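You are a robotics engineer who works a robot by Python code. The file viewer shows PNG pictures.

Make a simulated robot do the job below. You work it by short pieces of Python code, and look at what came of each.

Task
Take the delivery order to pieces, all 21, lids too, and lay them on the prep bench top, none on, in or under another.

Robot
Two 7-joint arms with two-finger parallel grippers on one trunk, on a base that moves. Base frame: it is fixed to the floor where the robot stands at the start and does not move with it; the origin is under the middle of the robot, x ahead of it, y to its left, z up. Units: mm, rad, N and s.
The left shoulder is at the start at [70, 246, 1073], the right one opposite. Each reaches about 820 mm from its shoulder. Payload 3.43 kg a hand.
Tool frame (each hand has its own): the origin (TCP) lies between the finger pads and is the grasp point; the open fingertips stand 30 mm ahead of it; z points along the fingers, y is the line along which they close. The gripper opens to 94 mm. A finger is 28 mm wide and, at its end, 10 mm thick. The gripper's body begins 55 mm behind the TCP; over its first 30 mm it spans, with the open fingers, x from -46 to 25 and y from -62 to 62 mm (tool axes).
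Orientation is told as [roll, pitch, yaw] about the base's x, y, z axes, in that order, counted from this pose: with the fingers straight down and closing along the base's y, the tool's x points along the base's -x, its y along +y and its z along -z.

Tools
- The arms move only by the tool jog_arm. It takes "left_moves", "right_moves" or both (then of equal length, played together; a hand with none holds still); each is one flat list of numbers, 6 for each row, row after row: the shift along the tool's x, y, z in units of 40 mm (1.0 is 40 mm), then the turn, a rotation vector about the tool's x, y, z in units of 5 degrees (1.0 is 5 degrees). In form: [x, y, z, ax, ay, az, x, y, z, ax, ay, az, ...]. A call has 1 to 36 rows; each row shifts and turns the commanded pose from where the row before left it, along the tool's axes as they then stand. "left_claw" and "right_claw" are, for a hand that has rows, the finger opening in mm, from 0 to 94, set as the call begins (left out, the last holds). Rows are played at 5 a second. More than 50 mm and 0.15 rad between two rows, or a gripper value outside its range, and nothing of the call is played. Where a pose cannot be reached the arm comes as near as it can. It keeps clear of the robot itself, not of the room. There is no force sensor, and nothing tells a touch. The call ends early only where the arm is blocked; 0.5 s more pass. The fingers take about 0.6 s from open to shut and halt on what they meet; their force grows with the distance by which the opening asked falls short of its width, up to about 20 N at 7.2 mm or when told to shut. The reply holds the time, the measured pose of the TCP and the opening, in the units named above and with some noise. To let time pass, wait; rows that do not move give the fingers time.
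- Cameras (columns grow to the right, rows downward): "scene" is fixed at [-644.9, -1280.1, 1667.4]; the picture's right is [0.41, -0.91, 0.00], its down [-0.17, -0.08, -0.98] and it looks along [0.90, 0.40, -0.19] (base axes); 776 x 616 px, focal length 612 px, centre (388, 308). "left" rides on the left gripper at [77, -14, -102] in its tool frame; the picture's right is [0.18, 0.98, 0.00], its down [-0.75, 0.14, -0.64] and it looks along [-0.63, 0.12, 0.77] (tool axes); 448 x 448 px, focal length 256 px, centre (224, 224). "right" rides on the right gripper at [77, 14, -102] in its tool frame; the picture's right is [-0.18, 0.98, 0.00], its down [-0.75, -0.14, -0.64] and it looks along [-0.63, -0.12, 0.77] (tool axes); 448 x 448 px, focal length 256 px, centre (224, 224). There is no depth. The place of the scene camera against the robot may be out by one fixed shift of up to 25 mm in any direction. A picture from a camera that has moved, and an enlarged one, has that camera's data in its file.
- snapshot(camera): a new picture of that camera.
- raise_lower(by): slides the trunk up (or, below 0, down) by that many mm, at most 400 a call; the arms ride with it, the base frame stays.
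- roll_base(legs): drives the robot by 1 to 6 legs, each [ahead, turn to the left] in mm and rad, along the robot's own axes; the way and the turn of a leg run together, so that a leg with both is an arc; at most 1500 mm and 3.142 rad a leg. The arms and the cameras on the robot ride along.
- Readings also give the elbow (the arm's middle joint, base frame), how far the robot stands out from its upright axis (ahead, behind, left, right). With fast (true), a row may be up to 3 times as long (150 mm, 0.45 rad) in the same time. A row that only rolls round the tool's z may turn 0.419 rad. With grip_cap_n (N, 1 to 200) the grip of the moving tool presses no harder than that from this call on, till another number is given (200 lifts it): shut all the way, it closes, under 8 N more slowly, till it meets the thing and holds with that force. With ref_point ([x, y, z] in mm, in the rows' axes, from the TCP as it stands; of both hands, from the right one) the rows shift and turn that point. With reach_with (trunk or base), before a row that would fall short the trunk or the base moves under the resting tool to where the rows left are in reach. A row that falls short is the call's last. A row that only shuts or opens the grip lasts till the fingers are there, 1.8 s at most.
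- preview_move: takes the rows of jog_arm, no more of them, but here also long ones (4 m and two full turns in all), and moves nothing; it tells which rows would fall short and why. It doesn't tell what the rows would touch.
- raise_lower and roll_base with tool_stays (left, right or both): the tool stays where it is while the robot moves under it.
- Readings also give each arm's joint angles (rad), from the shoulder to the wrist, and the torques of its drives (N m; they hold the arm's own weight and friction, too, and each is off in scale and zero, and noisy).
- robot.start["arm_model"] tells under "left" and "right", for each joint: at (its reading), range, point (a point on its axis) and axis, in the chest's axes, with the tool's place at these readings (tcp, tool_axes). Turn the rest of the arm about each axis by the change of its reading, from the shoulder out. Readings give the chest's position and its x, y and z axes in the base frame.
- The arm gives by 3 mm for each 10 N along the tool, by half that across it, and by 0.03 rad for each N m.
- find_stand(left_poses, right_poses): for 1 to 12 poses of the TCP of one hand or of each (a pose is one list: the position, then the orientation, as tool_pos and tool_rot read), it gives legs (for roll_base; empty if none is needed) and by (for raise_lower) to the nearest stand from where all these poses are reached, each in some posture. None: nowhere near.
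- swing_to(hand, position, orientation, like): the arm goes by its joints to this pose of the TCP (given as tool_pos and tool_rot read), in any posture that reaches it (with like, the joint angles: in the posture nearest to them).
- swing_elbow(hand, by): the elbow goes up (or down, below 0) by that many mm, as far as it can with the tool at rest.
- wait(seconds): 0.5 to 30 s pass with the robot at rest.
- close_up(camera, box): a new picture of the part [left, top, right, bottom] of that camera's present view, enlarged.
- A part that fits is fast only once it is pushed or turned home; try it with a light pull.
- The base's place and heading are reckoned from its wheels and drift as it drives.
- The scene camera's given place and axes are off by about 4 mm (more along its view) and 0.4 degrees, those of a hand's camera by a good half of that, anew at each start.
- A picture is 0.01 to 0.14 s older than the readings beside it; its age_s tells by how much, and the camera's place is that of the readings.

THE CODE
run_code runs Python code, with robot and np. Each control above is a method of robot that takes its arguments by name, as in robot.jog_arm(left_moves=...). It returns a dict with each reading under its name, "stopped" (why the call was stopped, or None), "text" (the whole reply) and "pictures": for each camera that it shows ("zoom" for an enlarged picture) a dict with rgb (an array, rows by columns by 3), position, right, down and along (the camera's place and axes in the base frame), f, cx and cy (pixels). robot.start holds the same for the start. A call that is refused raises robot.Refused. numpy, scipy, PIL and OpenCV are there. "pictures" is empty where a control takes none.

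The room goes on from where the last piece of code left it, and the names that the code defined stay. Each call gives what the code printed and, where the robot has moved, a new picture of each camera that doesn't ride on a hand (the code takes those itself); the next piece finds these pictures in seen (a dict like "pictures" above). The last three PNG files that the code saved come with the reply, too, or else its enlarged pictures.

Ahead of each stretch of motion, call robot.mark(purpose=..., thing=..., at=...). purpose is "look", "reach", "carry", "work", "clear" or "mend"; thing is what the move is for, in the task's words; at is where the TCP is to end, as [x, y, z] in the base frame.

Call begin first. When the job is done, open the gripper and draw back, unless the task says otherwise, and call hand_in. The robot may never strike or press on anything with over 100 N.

Request:
begin()

```text
The code runs in /workdir/runs/start0.
time_s: 0.0
left_tool_pos: [535.6, 239.4, 1113.6]
left_tool_rot: [0.0, 0.0, -0.001]
left_finger_gap: 93.7
left_joint angles: [2.773, 0.07, 0.094, 1.382, 0.407, -1.676, 0.586]
left_joint torques: [13.34, 0.17, 1.06, -7.85, 0.03, 0.0, -0.04]
left_elbow: [199.9, 261.9, 1331.0]
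right_tool_pos: [506.0, -172.2, 1092.2]
right_tool_rot: [0.002, -0.002, -0.001]
right_finger_gap: 93.9
right_joint angles: [2.456, 0.579, 0.976, 1.552, 1.653, 1.92, -3.011]
right_joint torques: [15.12, -1.24, 5.9, -4.27, -0.14, -0.03, 0.02]
right_elbow: [246.6, -383.1, 1261.6]
trunk travel left (down, up): [-653.0, 187.0]
robot x, y, heading: [-2.1, 1.2, -0.001]
stands out: [594.0, 272.0, 316.0, 464.0]
chest position: [-0.0, -0.4, 1073.2]
chest axes: [[1.0, 0.0, -0.0001], [0.0, 1.0, 0.0], [0.0001, 0.0, 1.0]]
at 0 s; pictures: scene
```

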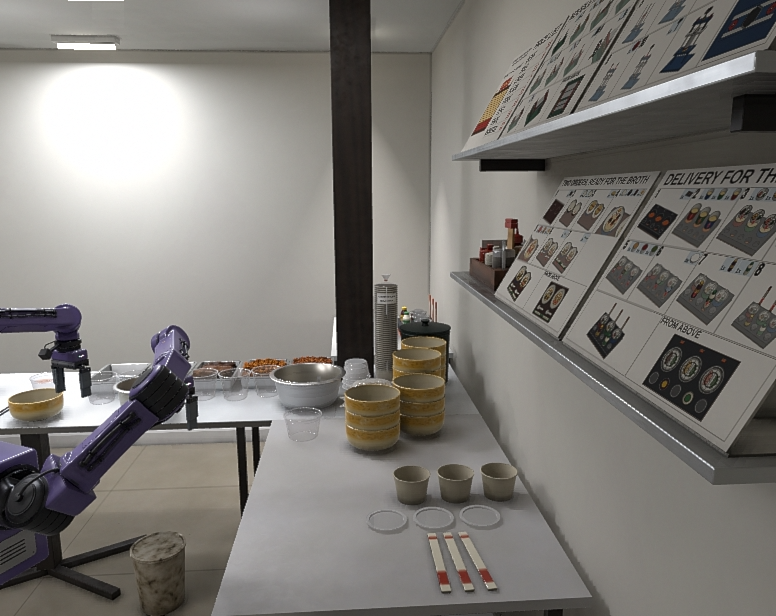

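```python
from PIL import Image
print(robot.start.keys())
print(robot.start['text'])
print(robot.start['arm_model'])
def save(p,name,scale=1):
    im=Image.fromarray(p['rgb'])
    if scale!=1: im=im.resize((int(im.width*scale),int(im.height*scale)),Image.LANCZOS)
    im.save(name)
L=robot.snapshot(camera='left'); R=robot.snapshot(camera='right')
print(L['text'])
save(L['pictures']['left'],'l.png',2); save(R['pictures']['right'],'r.png',2)
z=robot.close_up(camera='scene',box=[560,150,776,460]); save(z['pictures']['zoom'],'z.png')
print(z['text'])
```

```text
dict_keys(['stopped', 'text', 'time_s', 'left_tool_pos', 'left_tool_rot', 'left_finger_gap', 'left_joint angles', 'left_joint torques', 'left_elbow', 'right_tool_pos', 'right_tool_rot', 'right_finger_gap', 'right_joint angles', 'right_joint torques', 'right_elbow', 'trunk travel left (down, up)', 'robot x, y, heading', 'stands out', 'chest position', 'chest axes', 'pictures', 'arm_model'])
time_s: 0.0
left_tool_pos: [535.6, 239.4, 1113.6]
left_tool_rot: [0.0, 0.0, -0.001]
left_finger_gap: 93.7
left_joint angles: [2.773, 0.07, 0.094, 1.382, 0.407, -1.676, 0.586]
left_joint torques: [13.34, 0.17, 1.06, -7.85, 0.03, 0.0, -0.04]
left_elbow: [199.9, 261.9, 1331.0]
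right_tool_pos: [506.0, -172.2, 1092.2]
right_tool_rot: [0.002, -0.002, -0.001]
right_finger_gap: 93.9
right_joint angles: [2.456, 0.579, 0.976, 1.552, 1.653, 1.92, -3.011]
right_joint torques: [15.12, -1.24, 5.9, -4.27, -0.14, -0.03, 0.02]
right_elbow: [246.6, -383.1, 1261.6]
trunk travel left (down, up): [-653.0, 187.0]
robot x, y, heading: [-2.1, 1.2, -0.001]
stands out: [594.0, 272.0, 316.0, 464.0]
chest position: [-0.0, -0.4, 1073.2]
chest axes: [[1.0, 0.0, -0.0001], [0.0, 1.0, 0.0], [0.0001, 0.0, 1.0]]
{'left': {'at': [2.77263, 0.06946, 0.09372, 1.3816, 0.40719, -1.67534, 0.58678], 'range': [[-1.15192, 2.96706], [-0.40143, 2.56563], [-2.56563, 2.56563], [0.03491, 2.51327], [-2.86234, 2.86234], [-2.86234, 2.86234], [-3.00197, 3.00197]], 'point': [[69.8, 177.1, 0.1], [69.8, 246.3, 0.1], [101.1, 252.3, 80.9], [201.6, 263.6, 259.0], [312.0, 257.8, 269.7], [535.3, 239.9, 230.7], [535.3, 239.9, 175.7]], 'axis': [[0.0, -1.0, 0.0], [-0.9328, 0.0, 0.3605], [-0.3596, -0.0694, -0.9305], [0.0623, 0.9932, -0.0982], [-0.982, 0.0786, 0.1716], [-0.4796, -0.721, 0.5001], [-0.0003, 0.0001, 1.0]], 'slides': [False, False, False, False, False, False, False], 'tcp': [535.4, 239.9, 40.7], 'tool_axes': [[-1.0, 0.0001, -0.0003], [0.0001, 1.0, -0.0001], [0.0003, -0.0001, -1.0]]}, 'right': {'at': [2.45481, 0.58032, 0.97616, 1.55177, 1.65283, 1.92021, -3.00982], 'range': [[-1.15192, 2.96706], [-0.40143, 2.56563], [-2.56563, 2.56563], [0.03491, 2.51327], [-2.86234, 2.86234], [-2.86234, 2.86234], [-3.00197, 3.00197]], 'point': [[69.8, -177.0, 0.1], [69.8, -246.3, 0.1], [115.9, -293.9, 56.3], [244.7, -384.5, 187.2], [338.3, -328.1, 207.3], [504.6, -172.9, 209.3], [504.7, -172.9, 154.3]], 'axis': [[0.0, -1.0, 0.0], [0.7734, 0.0, -0.6339], [0.5301, -0.5483, 0.6468], [-0.446, 0.4684, 0.7626], [0.7311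, 0.6822, 0.0085], [-0.1116, 0.859, -0.4997], [0.002, 0.0008, -1.0]], 'slides': [False, False, False, False, False, False, False], 'tcp': [505.0, -172.8, 19.3], 'tool_axes': [[-1.0, 0.0013, -0.002], [0.0013, 1.0, 0.0008], [0.002, 0.0008, -1.0]]}}
taken
1.99 times; it has an f, cx and cy of its own
at 0 s; pictures: l.png, r.png, z.png
```

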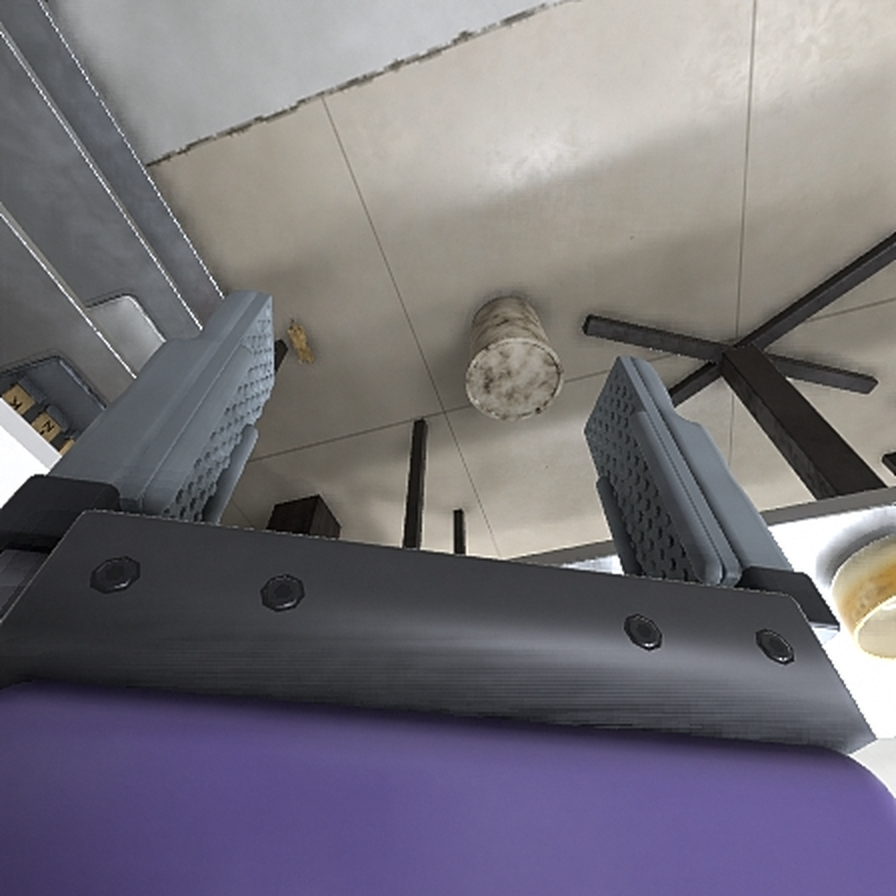

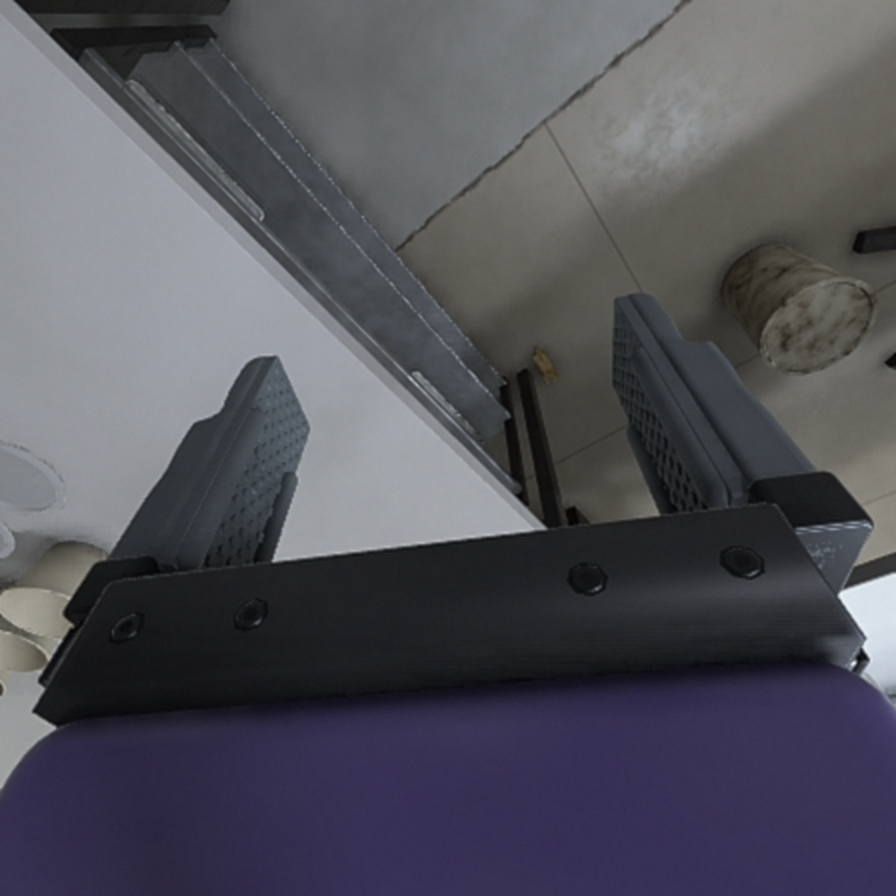

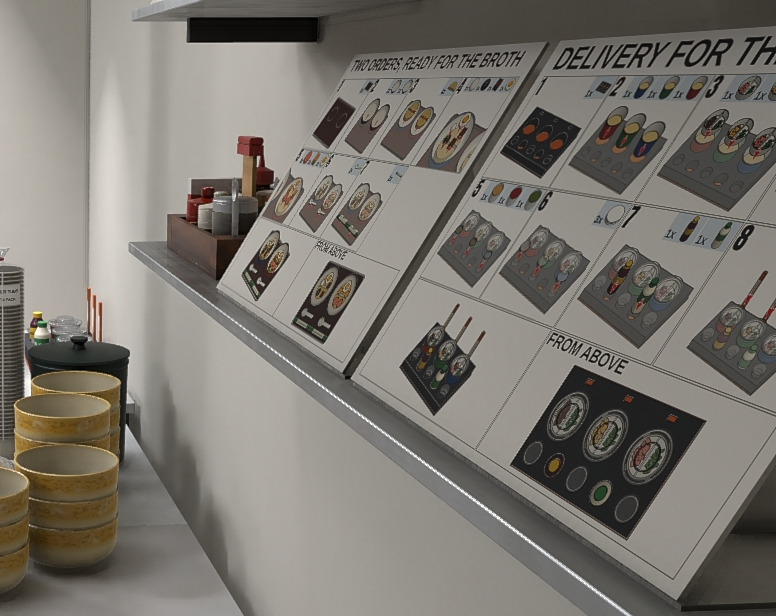

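```python
def zoom(box,name,cam='scene'):
    z=robot.close_up(camera=cam,box=box); p=z['pictures']['zoom']; save(p,name); return p
zoom([0,280,260,480],'z1.png'); zoom([240,280,500,480],'z2.png'); zoom([340,440,560,616],'z3.png')
```

```text
at 0 s; pictures: z1.png, z2.png, z3.png
```

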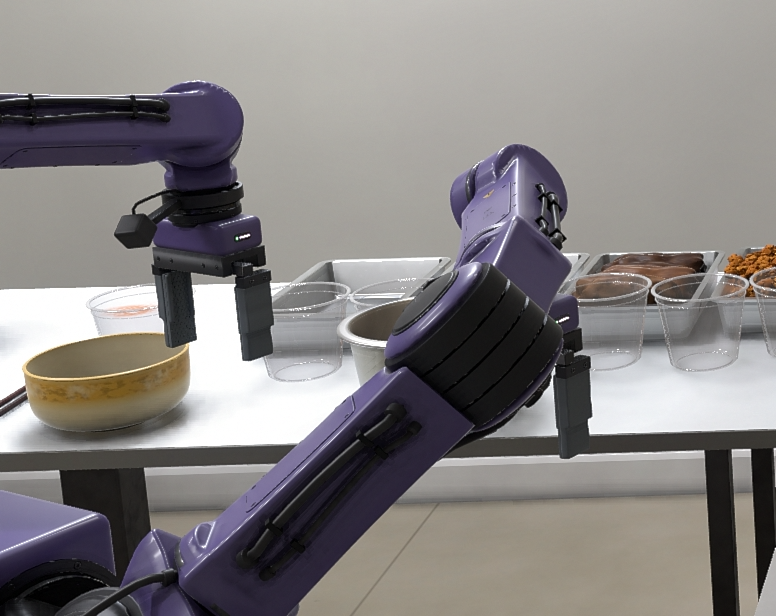

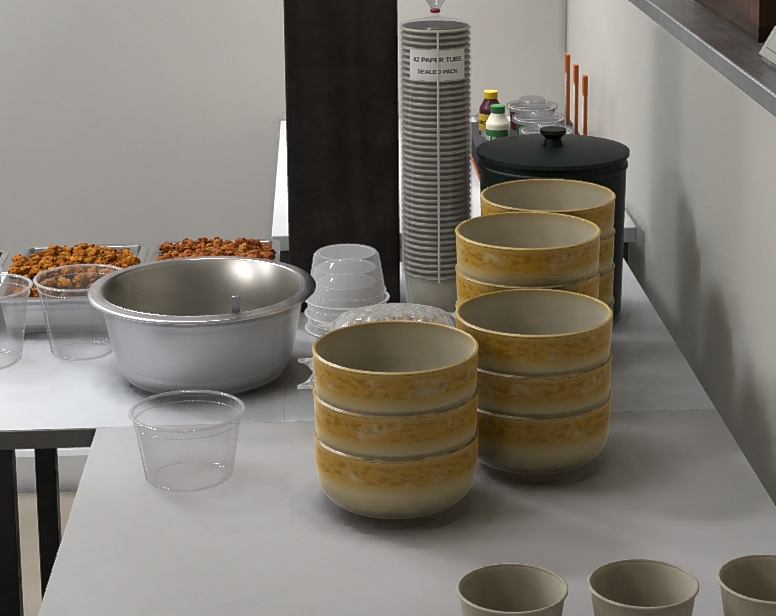

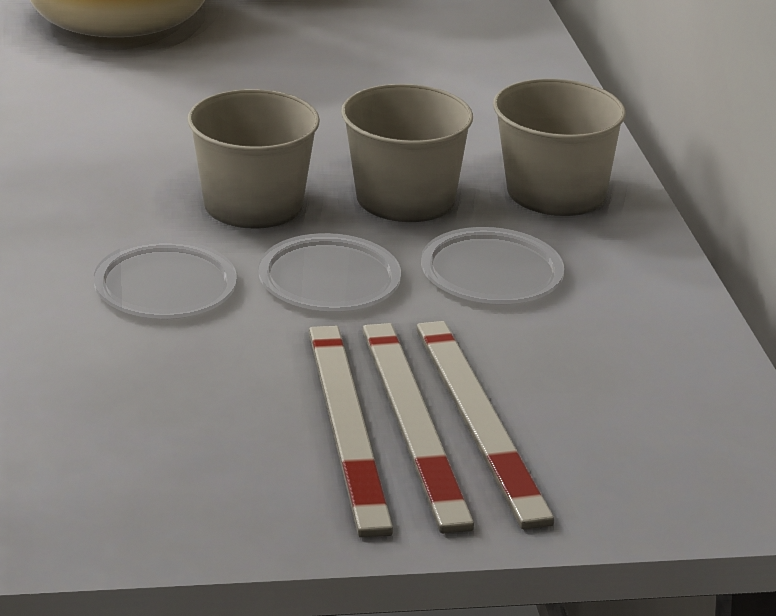

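```python
zoom([630,160,776,270],'z1.png'); zoom([600,230,776,350],'z2.png'); zoom([570,290,760,440],'z3.png')
```

```text
at 0 s; pictures: z1.png, z2.png, z3.png
```

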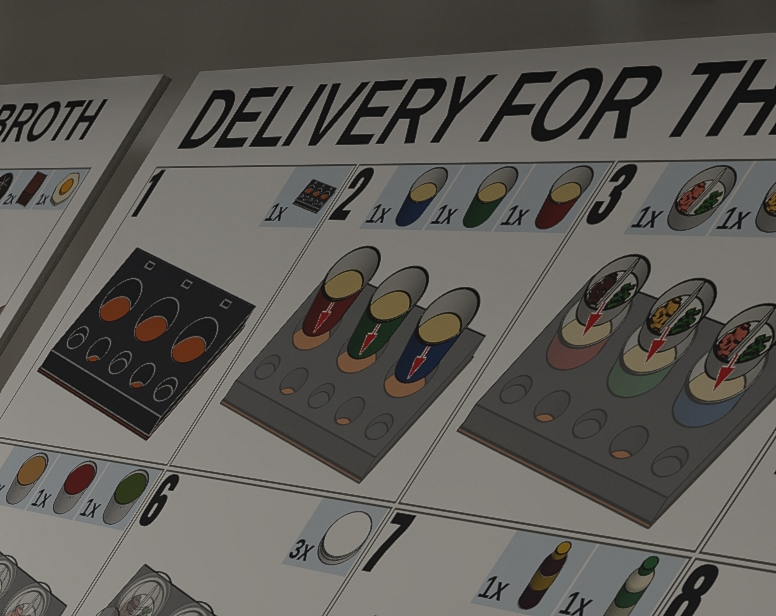

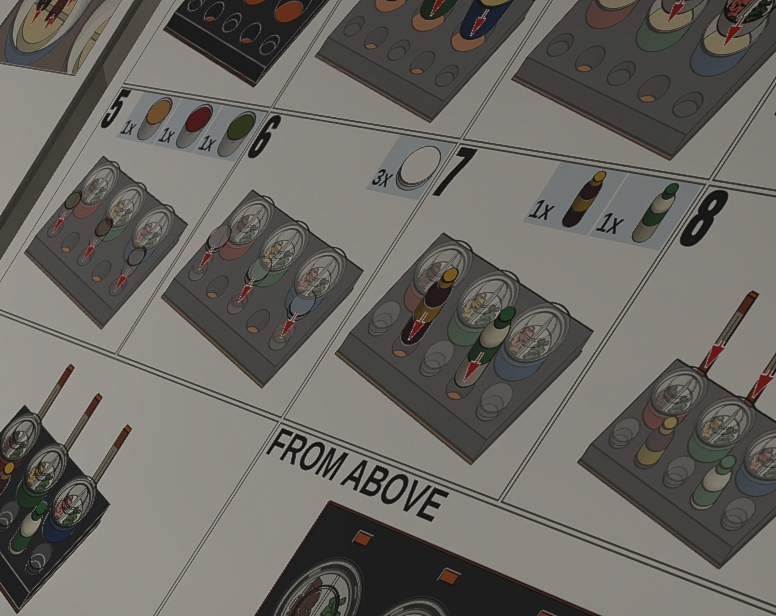

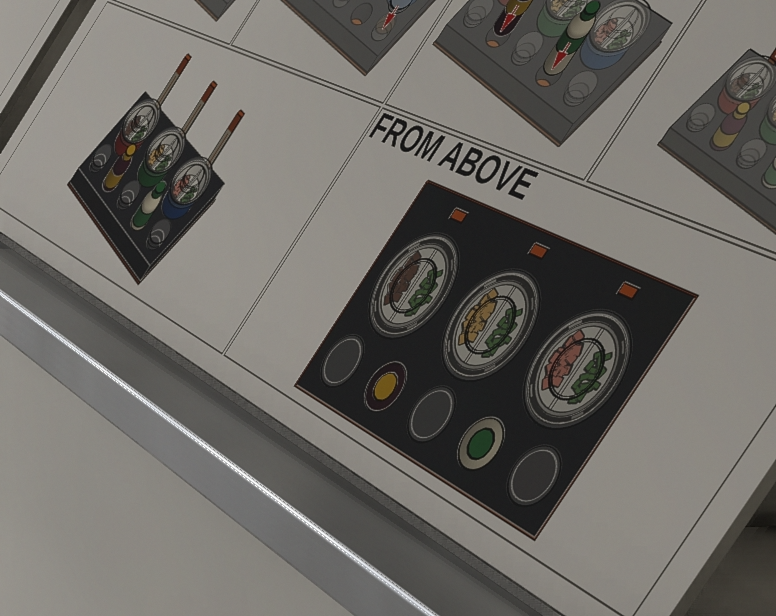

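```python
zoom([360,270,470,360],'z1.png'); zoom([300,260,480,420],'z2.png'); zoom([0,400,270,616],'z3.png')
S=robot.start['pictures']['scene']
for k in S:
    if k!='rgb': print(k,S[k])
```

```text
position [ -644.9 -1280.1  1667.4]
right [ 0.4055 -0.9141  0.    ]
down [-0.1696 -0.0752 -0.9826]
along [ 0.8982  0.3985 -0.1855]
f 611.9
cx 388.0
cy 308.0
age_s 0.078
at 0 s; pictures: z1.png, z2.png, z3.png
```

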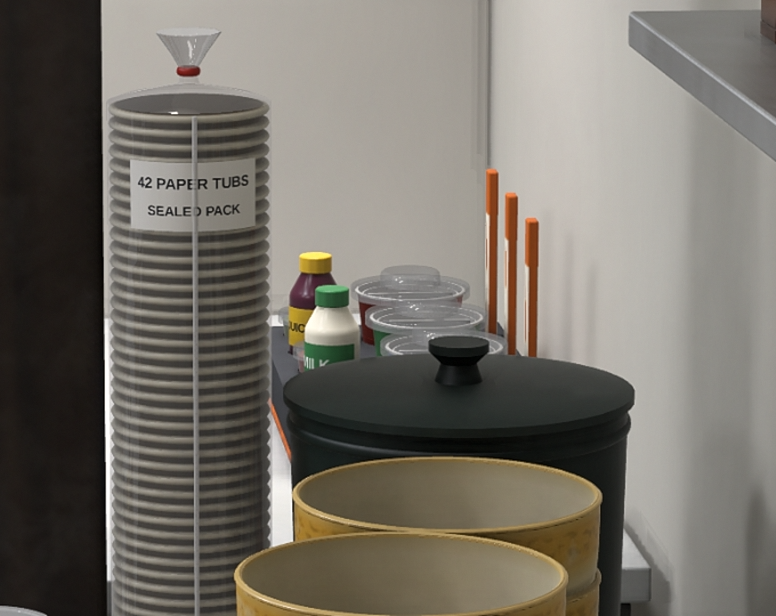

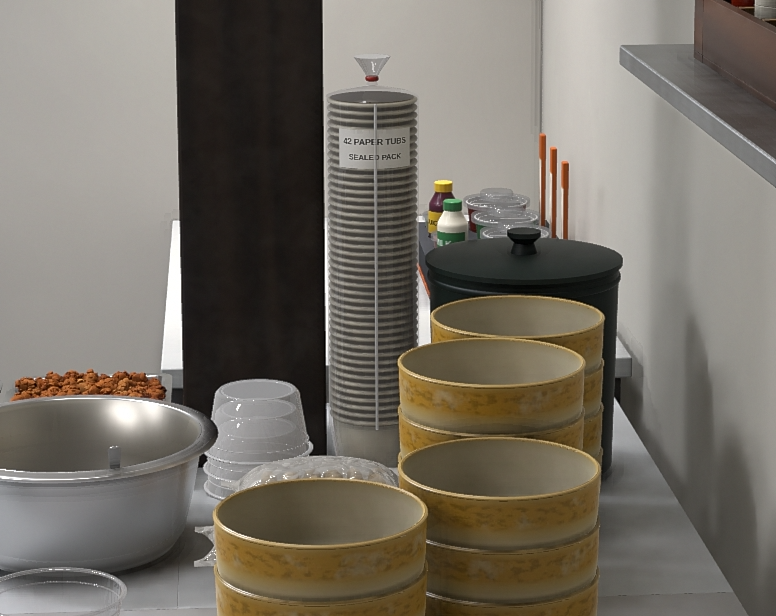

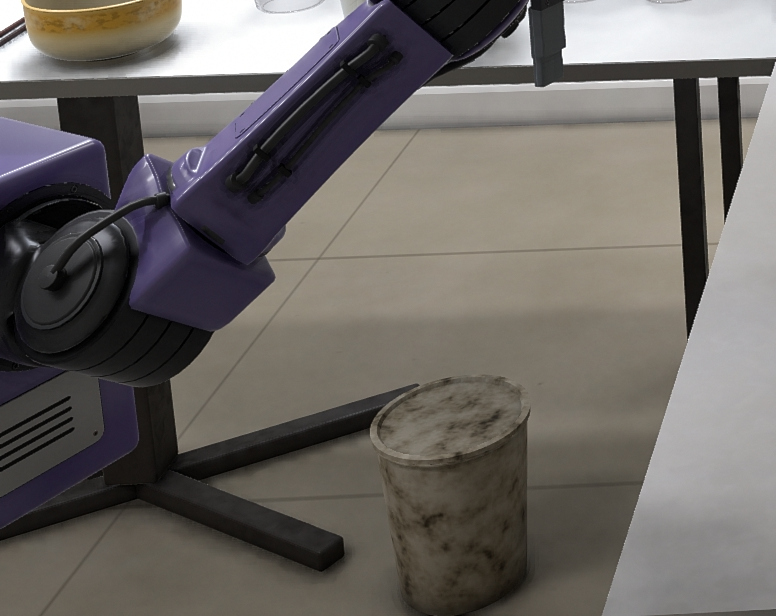

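```python
def ray(p,u,v):
    d=np.array(p['along'])+np.array(p['right'])*(u-p['cx'])/p['f']+np.array(p['down'])*(v-p['cy'])/p['f']
    return np.array(p['position'],float),d/np.linalg.norm(d)
def onz(p,u,v,z):
    o,d=ray(p,u,v); return o+d*(z-o[2])/d[2]
def proj(p,X):
    d=np.array(X,float)-np.array(p['position']); w=d@np.array(p['along'])
    return np.array([p['cx']+p['f']*(d@np.array(p['right']))/w,p['cy']+p['f']*(d@np.array(p['down']))/w])
def tri(obs):
    A=np.zeros((3,3));b=np.zeros(3)
    for p,u,v in obs:
        o,d=ray(p,u,v);M=np.eye(3)-np.outer(d,d);A+=M;b+=M@o
    X=np.linalg.solve(A,b)
    return X,[np.round(proj(p,X)-[u,v],1) for p,u,v in obs]
np.set_printoptions(precision=1,suppress=True,linewidth=160)
PL=L['pictures']['left'];PR=R['pictures']['right']
print('bin top',tri([(S,158,547),(PL,514/2,377/2),(PR,817/2,325/2)]))
print('foot end',tri([(S,116,592),(PL,590/2,325/2),(PR,860/2,243/2)]))
for n,(u,v) in dict(bin=(163,612),foot=(116,597),foot2=(145,541),pedestal=(47,572),wallbase=(200,443)).items(): print(n,onz(S,u,v,0))
for z in (800,850,900,950):
  print(z,[onz(S,u,v,z) for u,v in [(212,616),(591,597),(272,421),(482,415),(0,428),(0,373),(447,362)]])
  print('   R edge',[onz(PR,u/2,v/2,z) for u,v in [(10,0),(545,528)]], 'L edge',[onz(PL,u/2,v/2,z) for u,v in [(570,565),(890,497)]])
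```

```text
bin top (array([1021.5,  473.5,  266. ]), [array([-1.1,  0.8]), array([-0.8,  0.7]), array([0.4, 0.1])])
foot end (array([976.5, 678.3,  33. ]), [array([-0.9,  1.2]), array([-1.4,  0.6]), array([ 1.8, -0.1])])
bin [1000.6  445.7    0. ]
foot [992.4 694.6   0. ]
foot2 [1359.   903.4    0. ]
pedestal [ 994.1 1115.2    0. ]
wallbase [2406.5 1466.9    0. ]
800 [array([ 243. , -484.8,  800. ]), array([  627.2, -1200.3,   800. ]), array([1222.5,   38.6,  800. ]), array([1614.7, -685.5,  800. ]), array([749.1, 929.4, 800. ]), array([1219.5, 1622.8,  800. ]), array([2294.1, -312.3,  800. ])]
   R edge [array([ 374.5, -405.7,  800. ]), array([ 894.8, -131.6,  800. ])] L edge [array([967.4, 483.3, 800. ]), array([779.2, 802.6, 800. ])]
850 [array([ 191.9, -530.6,  850. ]), array([  553.8, -1204.9,   850. ]), array([1114.8,  -37.4,  850. ]), array([1484.5, -719.8,  850. ]), array([668.8, 802. , 850. ]), array([1112. , 1455.5,  850. ]), array([2124.7, -368.1,  850. ])]
   R edge [array([ 381.5, -374.4,  850. ]), array([ 835.8, -135. ,  850. ])] L edge [array([906. , 452.2, 850. ]), array([740.6, 733. , 850. ])]
900 [array([ 140.7, -576.5,  900. ]), array([  480.5, -1209.5,   900. ]), array([1007.2, -113.4,  900. ]), array([1354.2, -754.1,  900. ]), array([588.4, 674.7, 900. ]), array([1004.5, 1288.2,  900. ]), array([1955.2, -423.9,  900. ])]
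   R edge [array([ 388.4, -343.1,  900. ]), array([ 776.8, -138.4,  900. ])] L edge [array([844.7, 421.1, 900. ]), array([701.9, 663.5, 900. ])]
950 [array([  89.5, -622.3,  950. ]), array([  407.2, -1214.1,   950. ]), array([ 899.6, -189.4,  950. ]), array([1223.9, -788.4,  950. ]), array([508.1, 547.3, 950. ]), array([ 897.1, 1120.8,  950. ]), array([1785.8, -479.7,  950. ])]
   R edge [array([ 395.3, -311.8,  950. ]), array([ 717.8, -141.9,  950. ])] L edge [array([783.3, 390. , 950. ]), array([663.2, 593.9, 950. ])]
at 0 s; pictures: none, as the robot has not moved
```

```python
from scipy.spatial.transform import Rotation as Rot, Slerp
R0=np.diag([-1.,1,-1])
def rpy2R(r): return Rot.from_euler('xyz',r).as_matrix()@R0
def R2rpy(R): return Rot.from_matrix(R@R0).as_euler('xyz')
D=np.radians
ST=dict(robot.start)
def upd(r):
    for k,v in r.items():
        if k not in('pictures',): ST[k]=v
    return r
def pose(h): return np.array(ST[h+'_tool_pos'],float),rpy2R(ST[h+'_tool_rot'])
def rows_from(p,R,path):
    out=[]
    for q,Q in path:
        out+=list(R.T@(q-p)/40)+list(Rot.from_matrix(R.T@Q).as_rotvec()/D(5))
        p,R=q,Q
    return [float(x) for x in out]
def line(p,R,q,Q,n=None,step=45,astep=0.135):
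    q=np.array(q,float); rv=Rot.from_matrix(R.T@Q).as_rotvec()
    if n is None: n=max(1,int(np.ceil(max(np.linalg.norm(q-p)/step,np.linalg.norm(rv)/astep))))
    return [(p+(q-p)*t,R@Rot.from_rotvec(rv*t).as_matrix()) for t in np.arange(1,n+1)/n]
def show(r=None):
    r=r or ST
    for k in ['time_s','stopped','left_tool_pos','left_tool_rot','left_finger_gap','right_tool_pos','right_tool_rot','right_finger_gap','robot x, y, heading','stands out','chest position']: print(k,ST.get(k),end=' | ')
    print()
def snap(h,name=None,scale=2,rot=True):
    r=robot.snapshot(camera=h); p=r['pictures'][h]
    if name:
        save(p,name,scale)
    return p
A=D(28.0)
def uv(X): return np.array([X[0]*np.cos(A)+X[1]*np.sin(A),-X[0]*np.sin(A)+X[1]*np.cos(A)]+list(X[2:]))
def xy(U): return np.array([U[0]*np.cos(A)-U[1]*np.sin(A),U[0]*np.sin(A)+U[1]*np.cos(A)]+list(U[2:]))
pl=line(*pose('left'),[520,230,1260],rpy2R([0,D(-52),D(30)]),n=8)
pr=line(*pose('right'),[540,-170,1260],rpy2R([0,D(-52),D(5)]),n=8)
r=robot.preview_move(left_moves=rows_from(*pose('left'),pl),right_moves=rows_from(*pose('right'),pr)); print(r['text'])
Z=zoom([320,300,460,375],'z1.png')
```

```text
every row is in reach
at 0 s; pictures: scene, z1.png
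```

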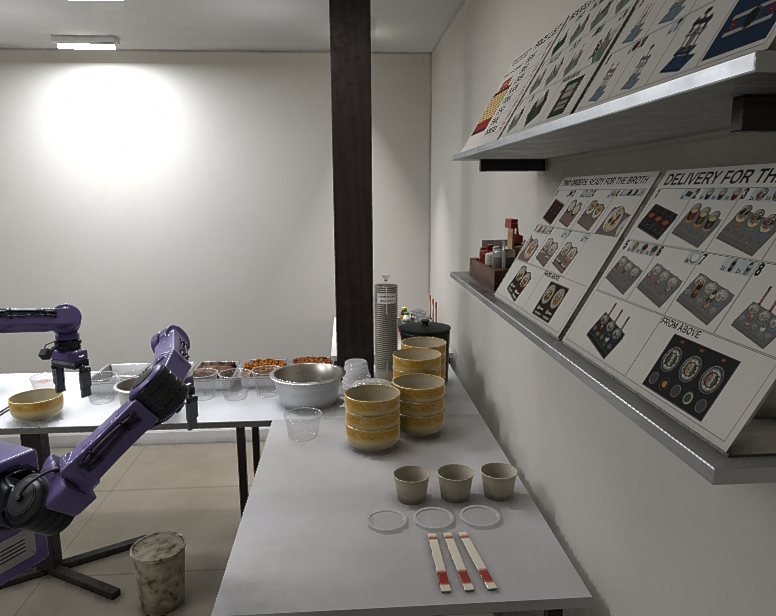

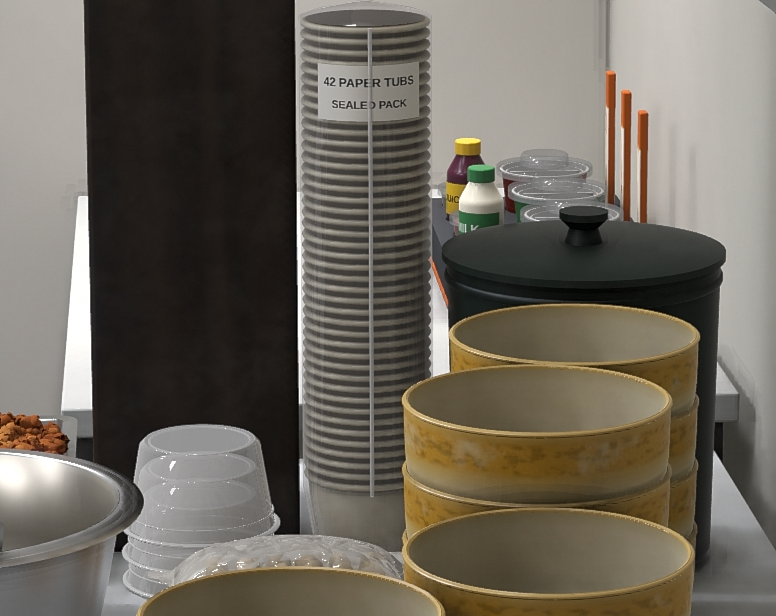

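```python
robot.mark(purpose='look',thing='the way to the delivery order',at=[520,230,1260])
r=upd(robot.jog_arm(left_moves=rows_from(*pose('left'),pl),right_moves=rows_from(*pose('right'),pr))); show()
L1=snap('left');R1=snap('right')
def saver(p,name,scale=2):
    Image.fromarray(p['rgb'][::-1,::-1].copy()).resize((int(p['rgb'].shape[1]*scale),int(p['rgb'].shape[0]*scale)),Image.LANCZOS).save(name)
saver(L1,'l.png');saver(R1,'r.png')
```

```text
time_s 2.5 | stopped None | left_tool_pos [519.9, 229.9, 1260.0] | left_tool_rot [-0.009, -0.909, 0.53] | left_finger_gap 93.7 | right_tool_pos [537.4, -170.6, 1259.5] | right_tool_rot [0.002, -0.908, 0.085] | right_finger_gap 93.9 | robot x, y, heading [-2.1, 1.2, -0.001] | stands out [576.0, 272.0, 450.0, 503.0] | chest position [-0.0, -0.4, 1073.4] |
at 2 s; pictures: scene, l.png, r.png
```

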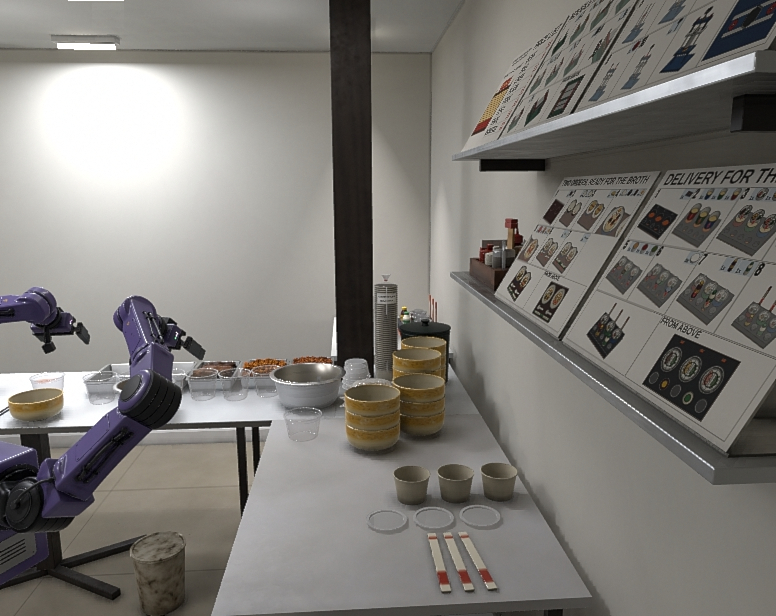

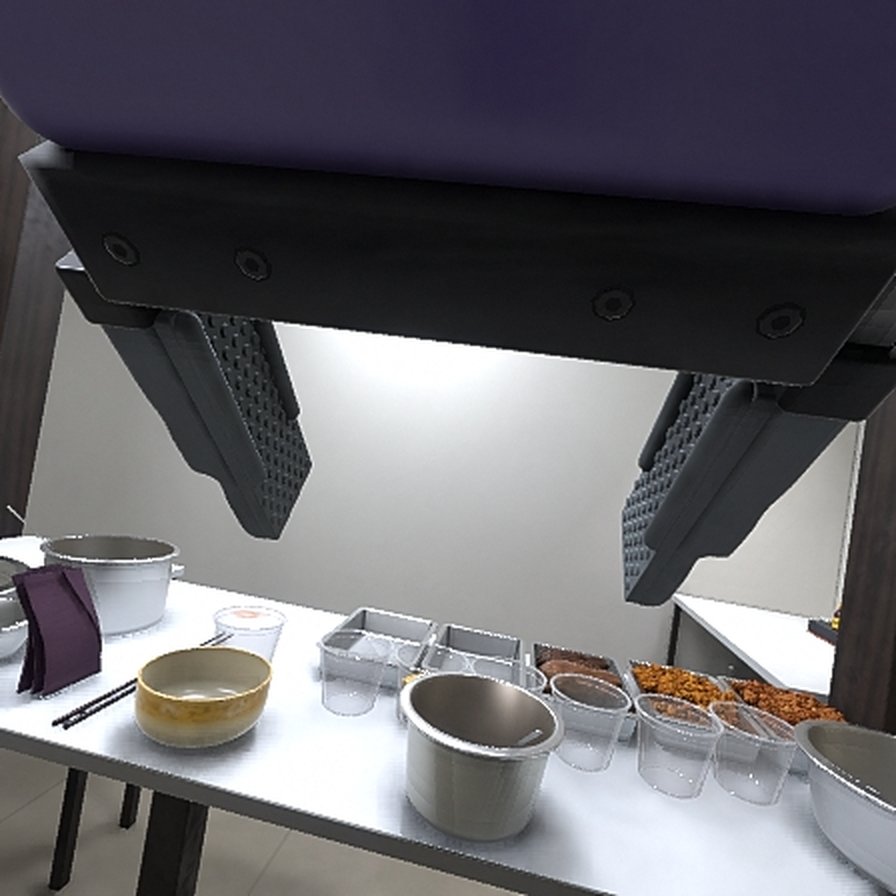

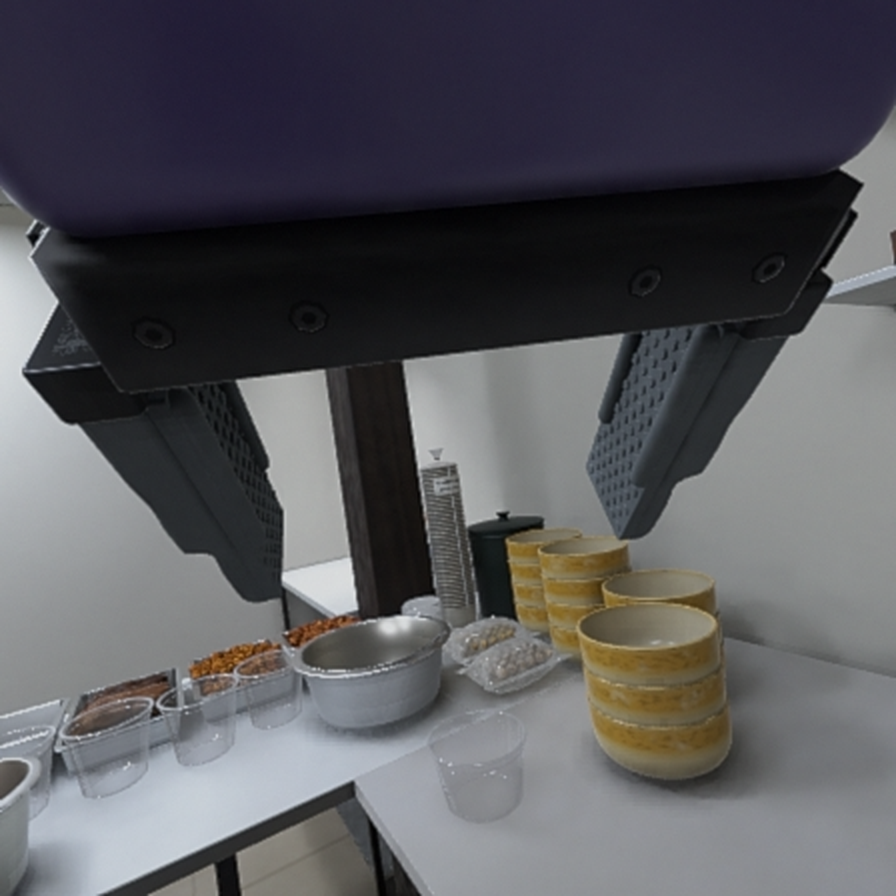

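```python
robot.mark(purpose='reach',thing='the delivery order',at=[150,545,1260])
r=upd(robot.roll_base(legs=[[0,float(D(55))]])); show()
L2=snap('left');R2=snap('right')
saver(L2,'l.png');saver(R2,'r.png')
```

```text
time_s 5.5 | stopped None | left_tool_pos [107.0, 557.5, 1259.9] | left_tool_rot [-0.007, -0.908, 1.495] | left_finger_gap 93.7 | right_tool_pos [445.8, 346.1, 1259.7] | right_tool_rot [0.005, -0.908, 1.049] | right_finger_gap 93.9 | robot x, y, heading [2.7, 0.8, 0.961] | stands out [576.0, 272.0, 449.0, 503.0] | chest position [0.2, -0.5, 1073.4] |
at 6 s; pictures: scene, l.png, r.png
```

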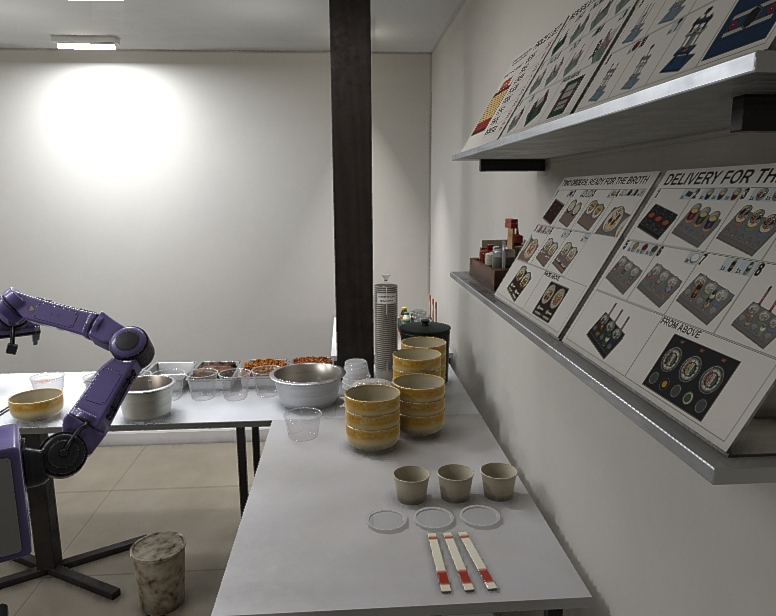

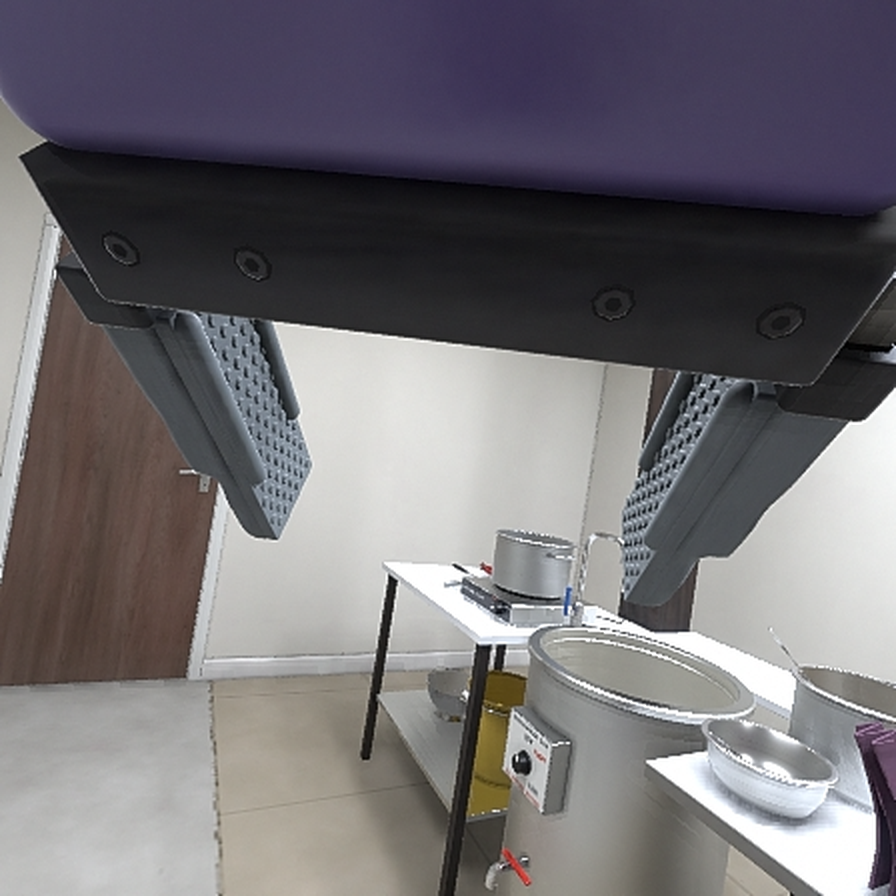

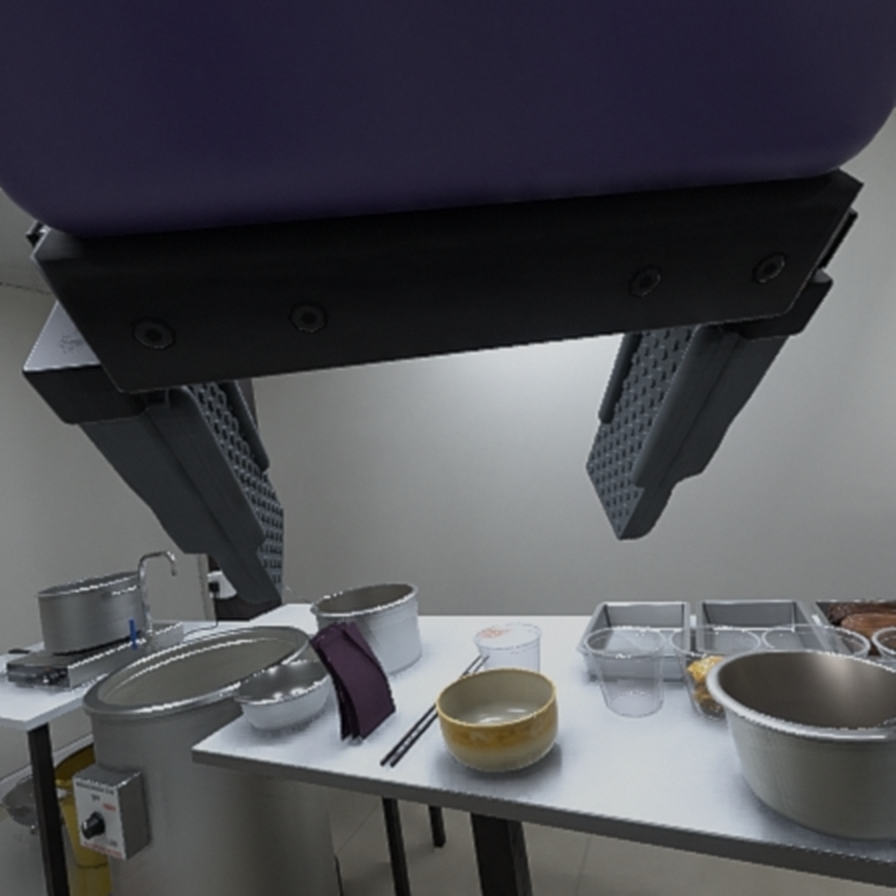

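```python
def rp(p,u,v,s=2): # pixel from rotated+scaled picture
    return (p,448-u/s,448-v/s)
def fz(p,u,v,z): return uv(onz(*rp(p,u,v),z))
print('table2 corner',uv(tri([rp(L2,646,762),rp(R2,193,748)])[0]))
print('stove corner',uv(tri([rp(L2,478,640),rp(R2,26,722)])[0]))
print('stove far corner',fz(L2,383,563,800),'leg',fz(L2,366,759,0))
print('wall base',fz(L2,203,678,0),fz(L2,470,668,0),fz(L2,0,686,0))
print('rug',fz(L2,213,682,0),fz(L2,220,890,0))
print('far bench corner',uv(tri([rp(L1,672,596),rp(R1,283,573),(S,336.5,317)])[0]),tri([rp(L1,672,596),rp(R1,283,573),(S,336.5,317)])[1])
print('table2 back',fz(R2,450,616,800),fz(R2,560,616,800),fz(R2,290,604,800))
print('post2 base',fz(L2,620,626,800),fz(L2,690,630,800))
o,d=ray(*rp(L2,604,370));print('corner dir',uv(o),uv(d)*1000)
o,d=ray(S,431,100);print('corner dir',uv(o),uv(d)*1000)
print(uv(onz(S,200,443,0)),uv(onz(S,130,444,0)))
z=robot.close_up(camera='left',box=[100,40,280,220]);p=z['pictures']['zoom'];saver(p,'z1.png',1.5)
```

```text
table2 corner [1077.   959.9  797.3]
stove corner [1086.3 1570.1  783.7]
stove far corner [1062.  2355.5  800. ] leg [1103.2 2317.6    0. ]
wall base [ 495.1 3135.9    0. ] [2021.7 3100.5    0. ] [-314.1 3150.8    0. ]
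rug [ 540.3 3086.    -0. ] [ 532.2 1820.2    0. ]
far bench corner [2819.  -777.4  847.2] [array([-1.9,  1.5]), array([ 2.3, -1.3]), array([1.2, 1.3])]
table2 back [1814.2  772.1  800. ] [1810.4  435.   800. ] [1962.7 1546.5  800. ]
post2 base [1648.3 1599.1  800. ] [1935.3 1553.5  800. ]
corner dir [ 298.8  327.4 1261.4] [648.  732.3 209.4]
corner dir [-1170.4  -827.5  1667.4] [ 980.7 -136.4  140.3]
[2813.5  165.4    0. ] [2830.   632.6    0. ]
at 6 s; pictures: z1.png
```

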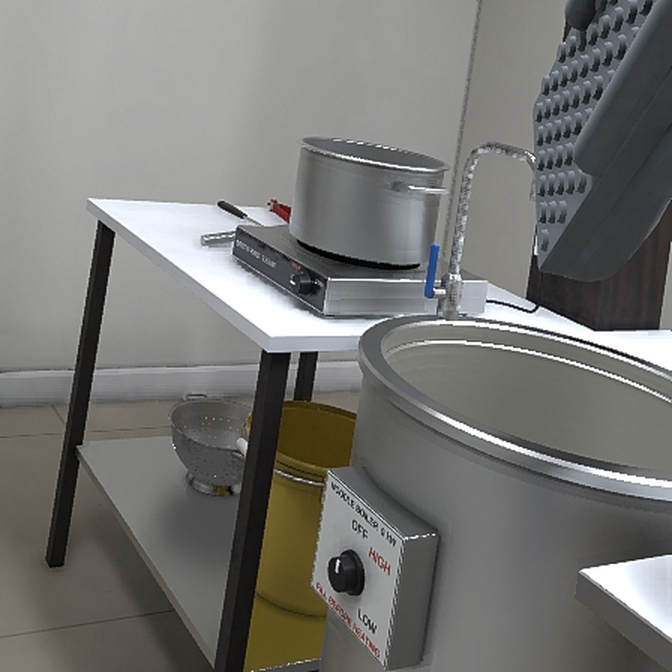

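```python
from scipy.optimize import least_squares
AM=robot.start['arm_model']
def fk(h,q):
    m=AM[h];R=np.eye(3);t=np.zeros(3);pts=[]
    for i in range(7):
        P=np.array(m['point'][i]);a=np.array(m['axis'][i]);a=a/np.linalg.norm(a)
        pts.append(R@P+t)
        Ri=Rot.from_rotvec(a*(q[i]-m['at'][i])).as_matrix()
        t=t+R@(P-Ri@P);R=R@Ri
    return R@np.array(m['tcp'])+t,R@np.array(m['tool_axes']).T,np.array(pts)
def chest():
    return np.array(ST['chest position'],float),np.array(ST['chest axes'],float).T
for h in('left','right'):
    p,R,pts=fk(h,ST[h+'_joint angles']);c,C=chest()
    print(h,ST[h+'_joint angles'],C@p+c,ST[h+'_tool_pos'],np.round(R2rpy(C@R),3).tolist(),ST[h+'_tool_rot'],C@pts[3]+c,ST[h+'_elbow'],'elbow chest',pts[3])
def ik(h,p,R,q0,w=0.0,qref=None,extra=None):
    lo,hi=np.array(AM[h]['range']).T
    qref=np.array(q0 if qref is None else qref)
    def f(q):
        a,B,pts=fk(h,q)
        e=np.r_[(a-p),Rot.from_matrix(B@R.T).as_rotvec()*300,(q-qref)*(w+0.5)]
        if extra: e=np.r_[e,extra(q,pts)]
        return e
    s=least_squares(f,np.clip(q0,lo+.021,hi-.021),bounds=(lo+.02,hi-.02))
    return s.x,np.linalg.norm(s.fun[:6])
for h,sg in(('left',1),('right',-1)):
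  for P in ([430,150*sg,60],[400,150*sg,100],[480,150*sg,60]):
    q,e=ik(h,np.array(P),rpy2R([0,D(-32),0]),ST[h+'_joint angles'],extra=lambda q,pts:[0.05*(pts[3][1]-240*sg)])
    print(h,P,np.round(q,2).tolist(),round(e,1),fk(h,q)[2][3])
```

```text
left [2.967, 0.517, 0.768, 1.738, -0.869, -1.648, 1.829] [ 106.1  557.8 1259.5] [107.0, 557.5, 1259.9] [-0.007, -0.907, 1.496] [-0.007, -0.908, 1.495] [-227.4  323.1 1327.8] [-228.2, 323.1, 1329.0] elbow chest [136.3 371.5 254.3]
right [2.69, 0.759, 1.131, 1.763, 1.309, 1.421, -2.663] [ 445.9  345.1 1259.1] [445.8, 346.1, 1259.7] [0.001, -0.908, 1.053] [0.005, -0.908, 1.049] [ 453.6  -94.4 1273.4] [454.4, -92.9, 1273.2] elbow chest [ 180.9 -426.1  200.2]
left [430, 150, 60] [2.95, 0.73, 0.87, 2.14, -0.69, -1.43, 1.52] 0.6 [133.4 421.8 223.4]
left [400, 150, 100] [2.95, 0.79, 1.02, 2.11, -0.56, -1.64, 1.6] 0.5 [128.  434.2 214.6]
left [480, 150, 60] [2.95, 0.56, 0.72, 1.98, -0.67, -1.26, 1.33] 0.6 [141.  384.3 246.2]
right [430, -150, 60] [2.95, 0.73, 0.87, 2.14, 1.63, 1.43, -2.44] 0.6 [ 133.3 -421.9  223.3]
right [400, -150, 100] [2.95, 0.79, 1.01, 2.11, 1.59, 1.64, -2.53] 0.5 [ 128.  -434.3  214.5]
right [480, -150, 60] [2.95, 0.56, 0.72, 1.98, 1.78, 1.26, -2.51] 0.6 [ 141.  -384.4  246.2]
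at 6 s; pictures: none, as the robot has not moved
```

```python
TQ={}
for h,sg in(('left',1),('right',-1)):
  for P,pit in (([470,190*sg,-110],-35),([500,190*sg,-70],-35),([450,200*sg,-150],-35)):
   for q0 in ([2.9,0,0,2.0,0,-0.5,0.5],[2.9,0,0,2.0,1.5,0.5,-1.5],[2.9,0,0,2.0,-1.5,-0.5,1.5]):
    q,e=ik(h,np.array(P),rpy2R([0,D(pit),0]),q0,extra=lambda q,pts:[0.3*(pts[3][1]-225*sg)])
    print(h,P,np.round(q,2).tolist(),round(e,1),fk(h,q)[2][3],fk(h,q)[2][5])
```

```text
left [470, 190, -110] [2.95, 0.07, 0.23, 2.31, -1.26, -0.27, 1.5] 16.1 [154.1 261.  278.3] [371.8 184.4  34.5]
left [470, 190, -110] [2.95, 0.07, 0.23, 2.31, 1.74, 0.27, -1.77] 16.2 [154.1 261.1 278.3] [371.8 184.4  34.5]
left [470, 190, -110] [2.95, 0.07, 0.23, 2.31, -1.26, -0.27, 1.5] 16.1 [154.1 261.  278.3] [371.8 184.4  34.5]
left [500, 190, -70] [2.95, 0.12, 0.25, 2.15, -0.79, -0.4, 1.06] 18.9 [153.8 273.5 277.4] [406.4 182.4  75.9]
left [500, 190, -70] [2.95, 0.12, 0.25, 2.15, 2.14, 0.4, -2.28] 18.9 [153.8 273.5 277.4] [406.3 182.4  75.8]
left [500, 190, -70] [2.95, 0.12, 0.25, 2.15, -0.79, -0.4, 1.06] 18.9 [153.8 273.5 277.4] [406.3 182.4  75.8]
left [450, 200, -150] [2.95, -0.04, 0.17, 2.43, 0.8, 0.15, -0.73] 4.0 [154.4 230.9 278.1] [343.2 199.4   2.3]
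left [450, 200, -150] [2.95, -0.04, 0.17, 2.43, 0.81, 0.15, -0.74] 4.0 [154.4 231.  278.1] [343.2 199.4   2.3]
left [450, 200, -150] [2.95, -0.04, 0.17, 2.43, -2.26, -0.15, 2.48] 4.0 [154.4 231.  278.1] [343.2 199.3   2.3]
right [470, -190, -110] [2.95, 0.07, 0.23, 2.31, -1.26, -0.27, 1.5] 16.2 [ 154.  -261.1  278.3] [ 371.9 -184.4   34.5]
right [470, -190, -110] [2.95, 0.07, 0.23, 2.31, 1.74, 0.27, -1.77] 16.2 [ 154.  -261.2  278.3] [ 371.9 -184.4   34.5]
right [470, -190, -110] [2.95, 0.07, 0.23, 2.31, -1.26, -0.27, 1.5] 16.2 [ 154.  -261.2  278.3] [ 371.9 -184.4   34.5]
right [500, -190, -70] [2.95, 0.12, 0.25, 2.15, -0.79, -0.4, 1.06] 19.0 [ 153.7 -273.6  277.4] [ 406.4 -182.5   75.9]
right [500, -190, -70] [2.95, 0.12, 0.25, 2.15, 2.14, 0.4, -2.28] 18.9 [ 153.7 -273.6  277.4] [ 406.4 -182.4   75.8]
right [500, -190, -70] [2.95, 0.12, 0.25, 2.15, -0.79, -0.4, 1.06] 18.9 [ 153.7 -273.6  277.4] [ 406.4 -182.5   75.9]
right [450, -200, -150] [2.95, -0.04, 0.17, 2.43, 0.8, 0.15, -0.73] 4.1 [ 154.3 -231.   278.2] [ 343.2 -199.4    2.2]
right [450, -200, -150] [2.95, -0.04, 0.17, 2.43, 0.81, 0.15, -0.74] 4.1 [ 154.3 -231.1  278.2] [ 343.2 -199.4    2.3]
right [450, -200, -150] [2.95, -0.04, 0.17, 2.43, -2.26, -0.15, 2.48] 4.1 [ 154.3 -231.1  278.2] [ 343.3 -199.3    2.3]
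at 6 s; pictures: none, as the robot has not moved
```

```python
qT=np.array([2.92,0.0,0.10,2.28,-0.5,-0.25,0.62])
for h in('left','right'):
    p,R,pts=fk(h,qT);print(p,np.degrees(R2rpy(R)),pts[3])
def swing_q(h,q):
    p,R,_=fk(h,q);c,C=chest()
    return upd(robot.swing_to(hand=h,position=(C@p+c).tolist(),orientation=R2rpy(C@R).tolist(),like=[float(x) for x in q]))
robot.mark(purpose='reach',thing='the delivery order (tuck the arms for the narrow way)',at=[115,505,1090])
upd(robot.raise_lower(by=120))
for h in('left','right'):
    r=swing_q(h,qT);print(r['stopped'],ST[h+'_joint angles'])
show()
L3=snap('left');R3=snap('right')
saver(L3,'l.png');saver(R3,'r.png')
```

```text
[ 469.2  225.9 -143.9] [  5.  -26.2  -4.6] [162.2 243.3 276. ]
[ 469.1 -225.9 -144. ] [ -5.  -26.2   4.7] [ 162.2 -243.4  276.1]
None [2.916, -0.007, 0.096, 2.285, -0.496, -0.234, 0.611]
None [2.923, 0.0, 0.096, 2.285, -0.475, -0.244, 0.586]
time_s 13.8 | stopped None | left_tool_pos [82.1, 513.7, 1047.0] | left_tool_rot [0.088, -0.461, 0.883] | left_finger_gap 93.7 | right_tool_pos [451.5, 255.9, 1050.0] | right_tool_rot [-0.087, -0.456, 1.048] | right_finger_gap 93.9 | robot x, y, heading [2.7, 0.8, 0.961] | stands out [497.0, 272.0, 309.0, 309.0] | chest position [-0.2, -0.1, 1193.4] |
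at 14 s; pictures: scene, l.png, r.png
```

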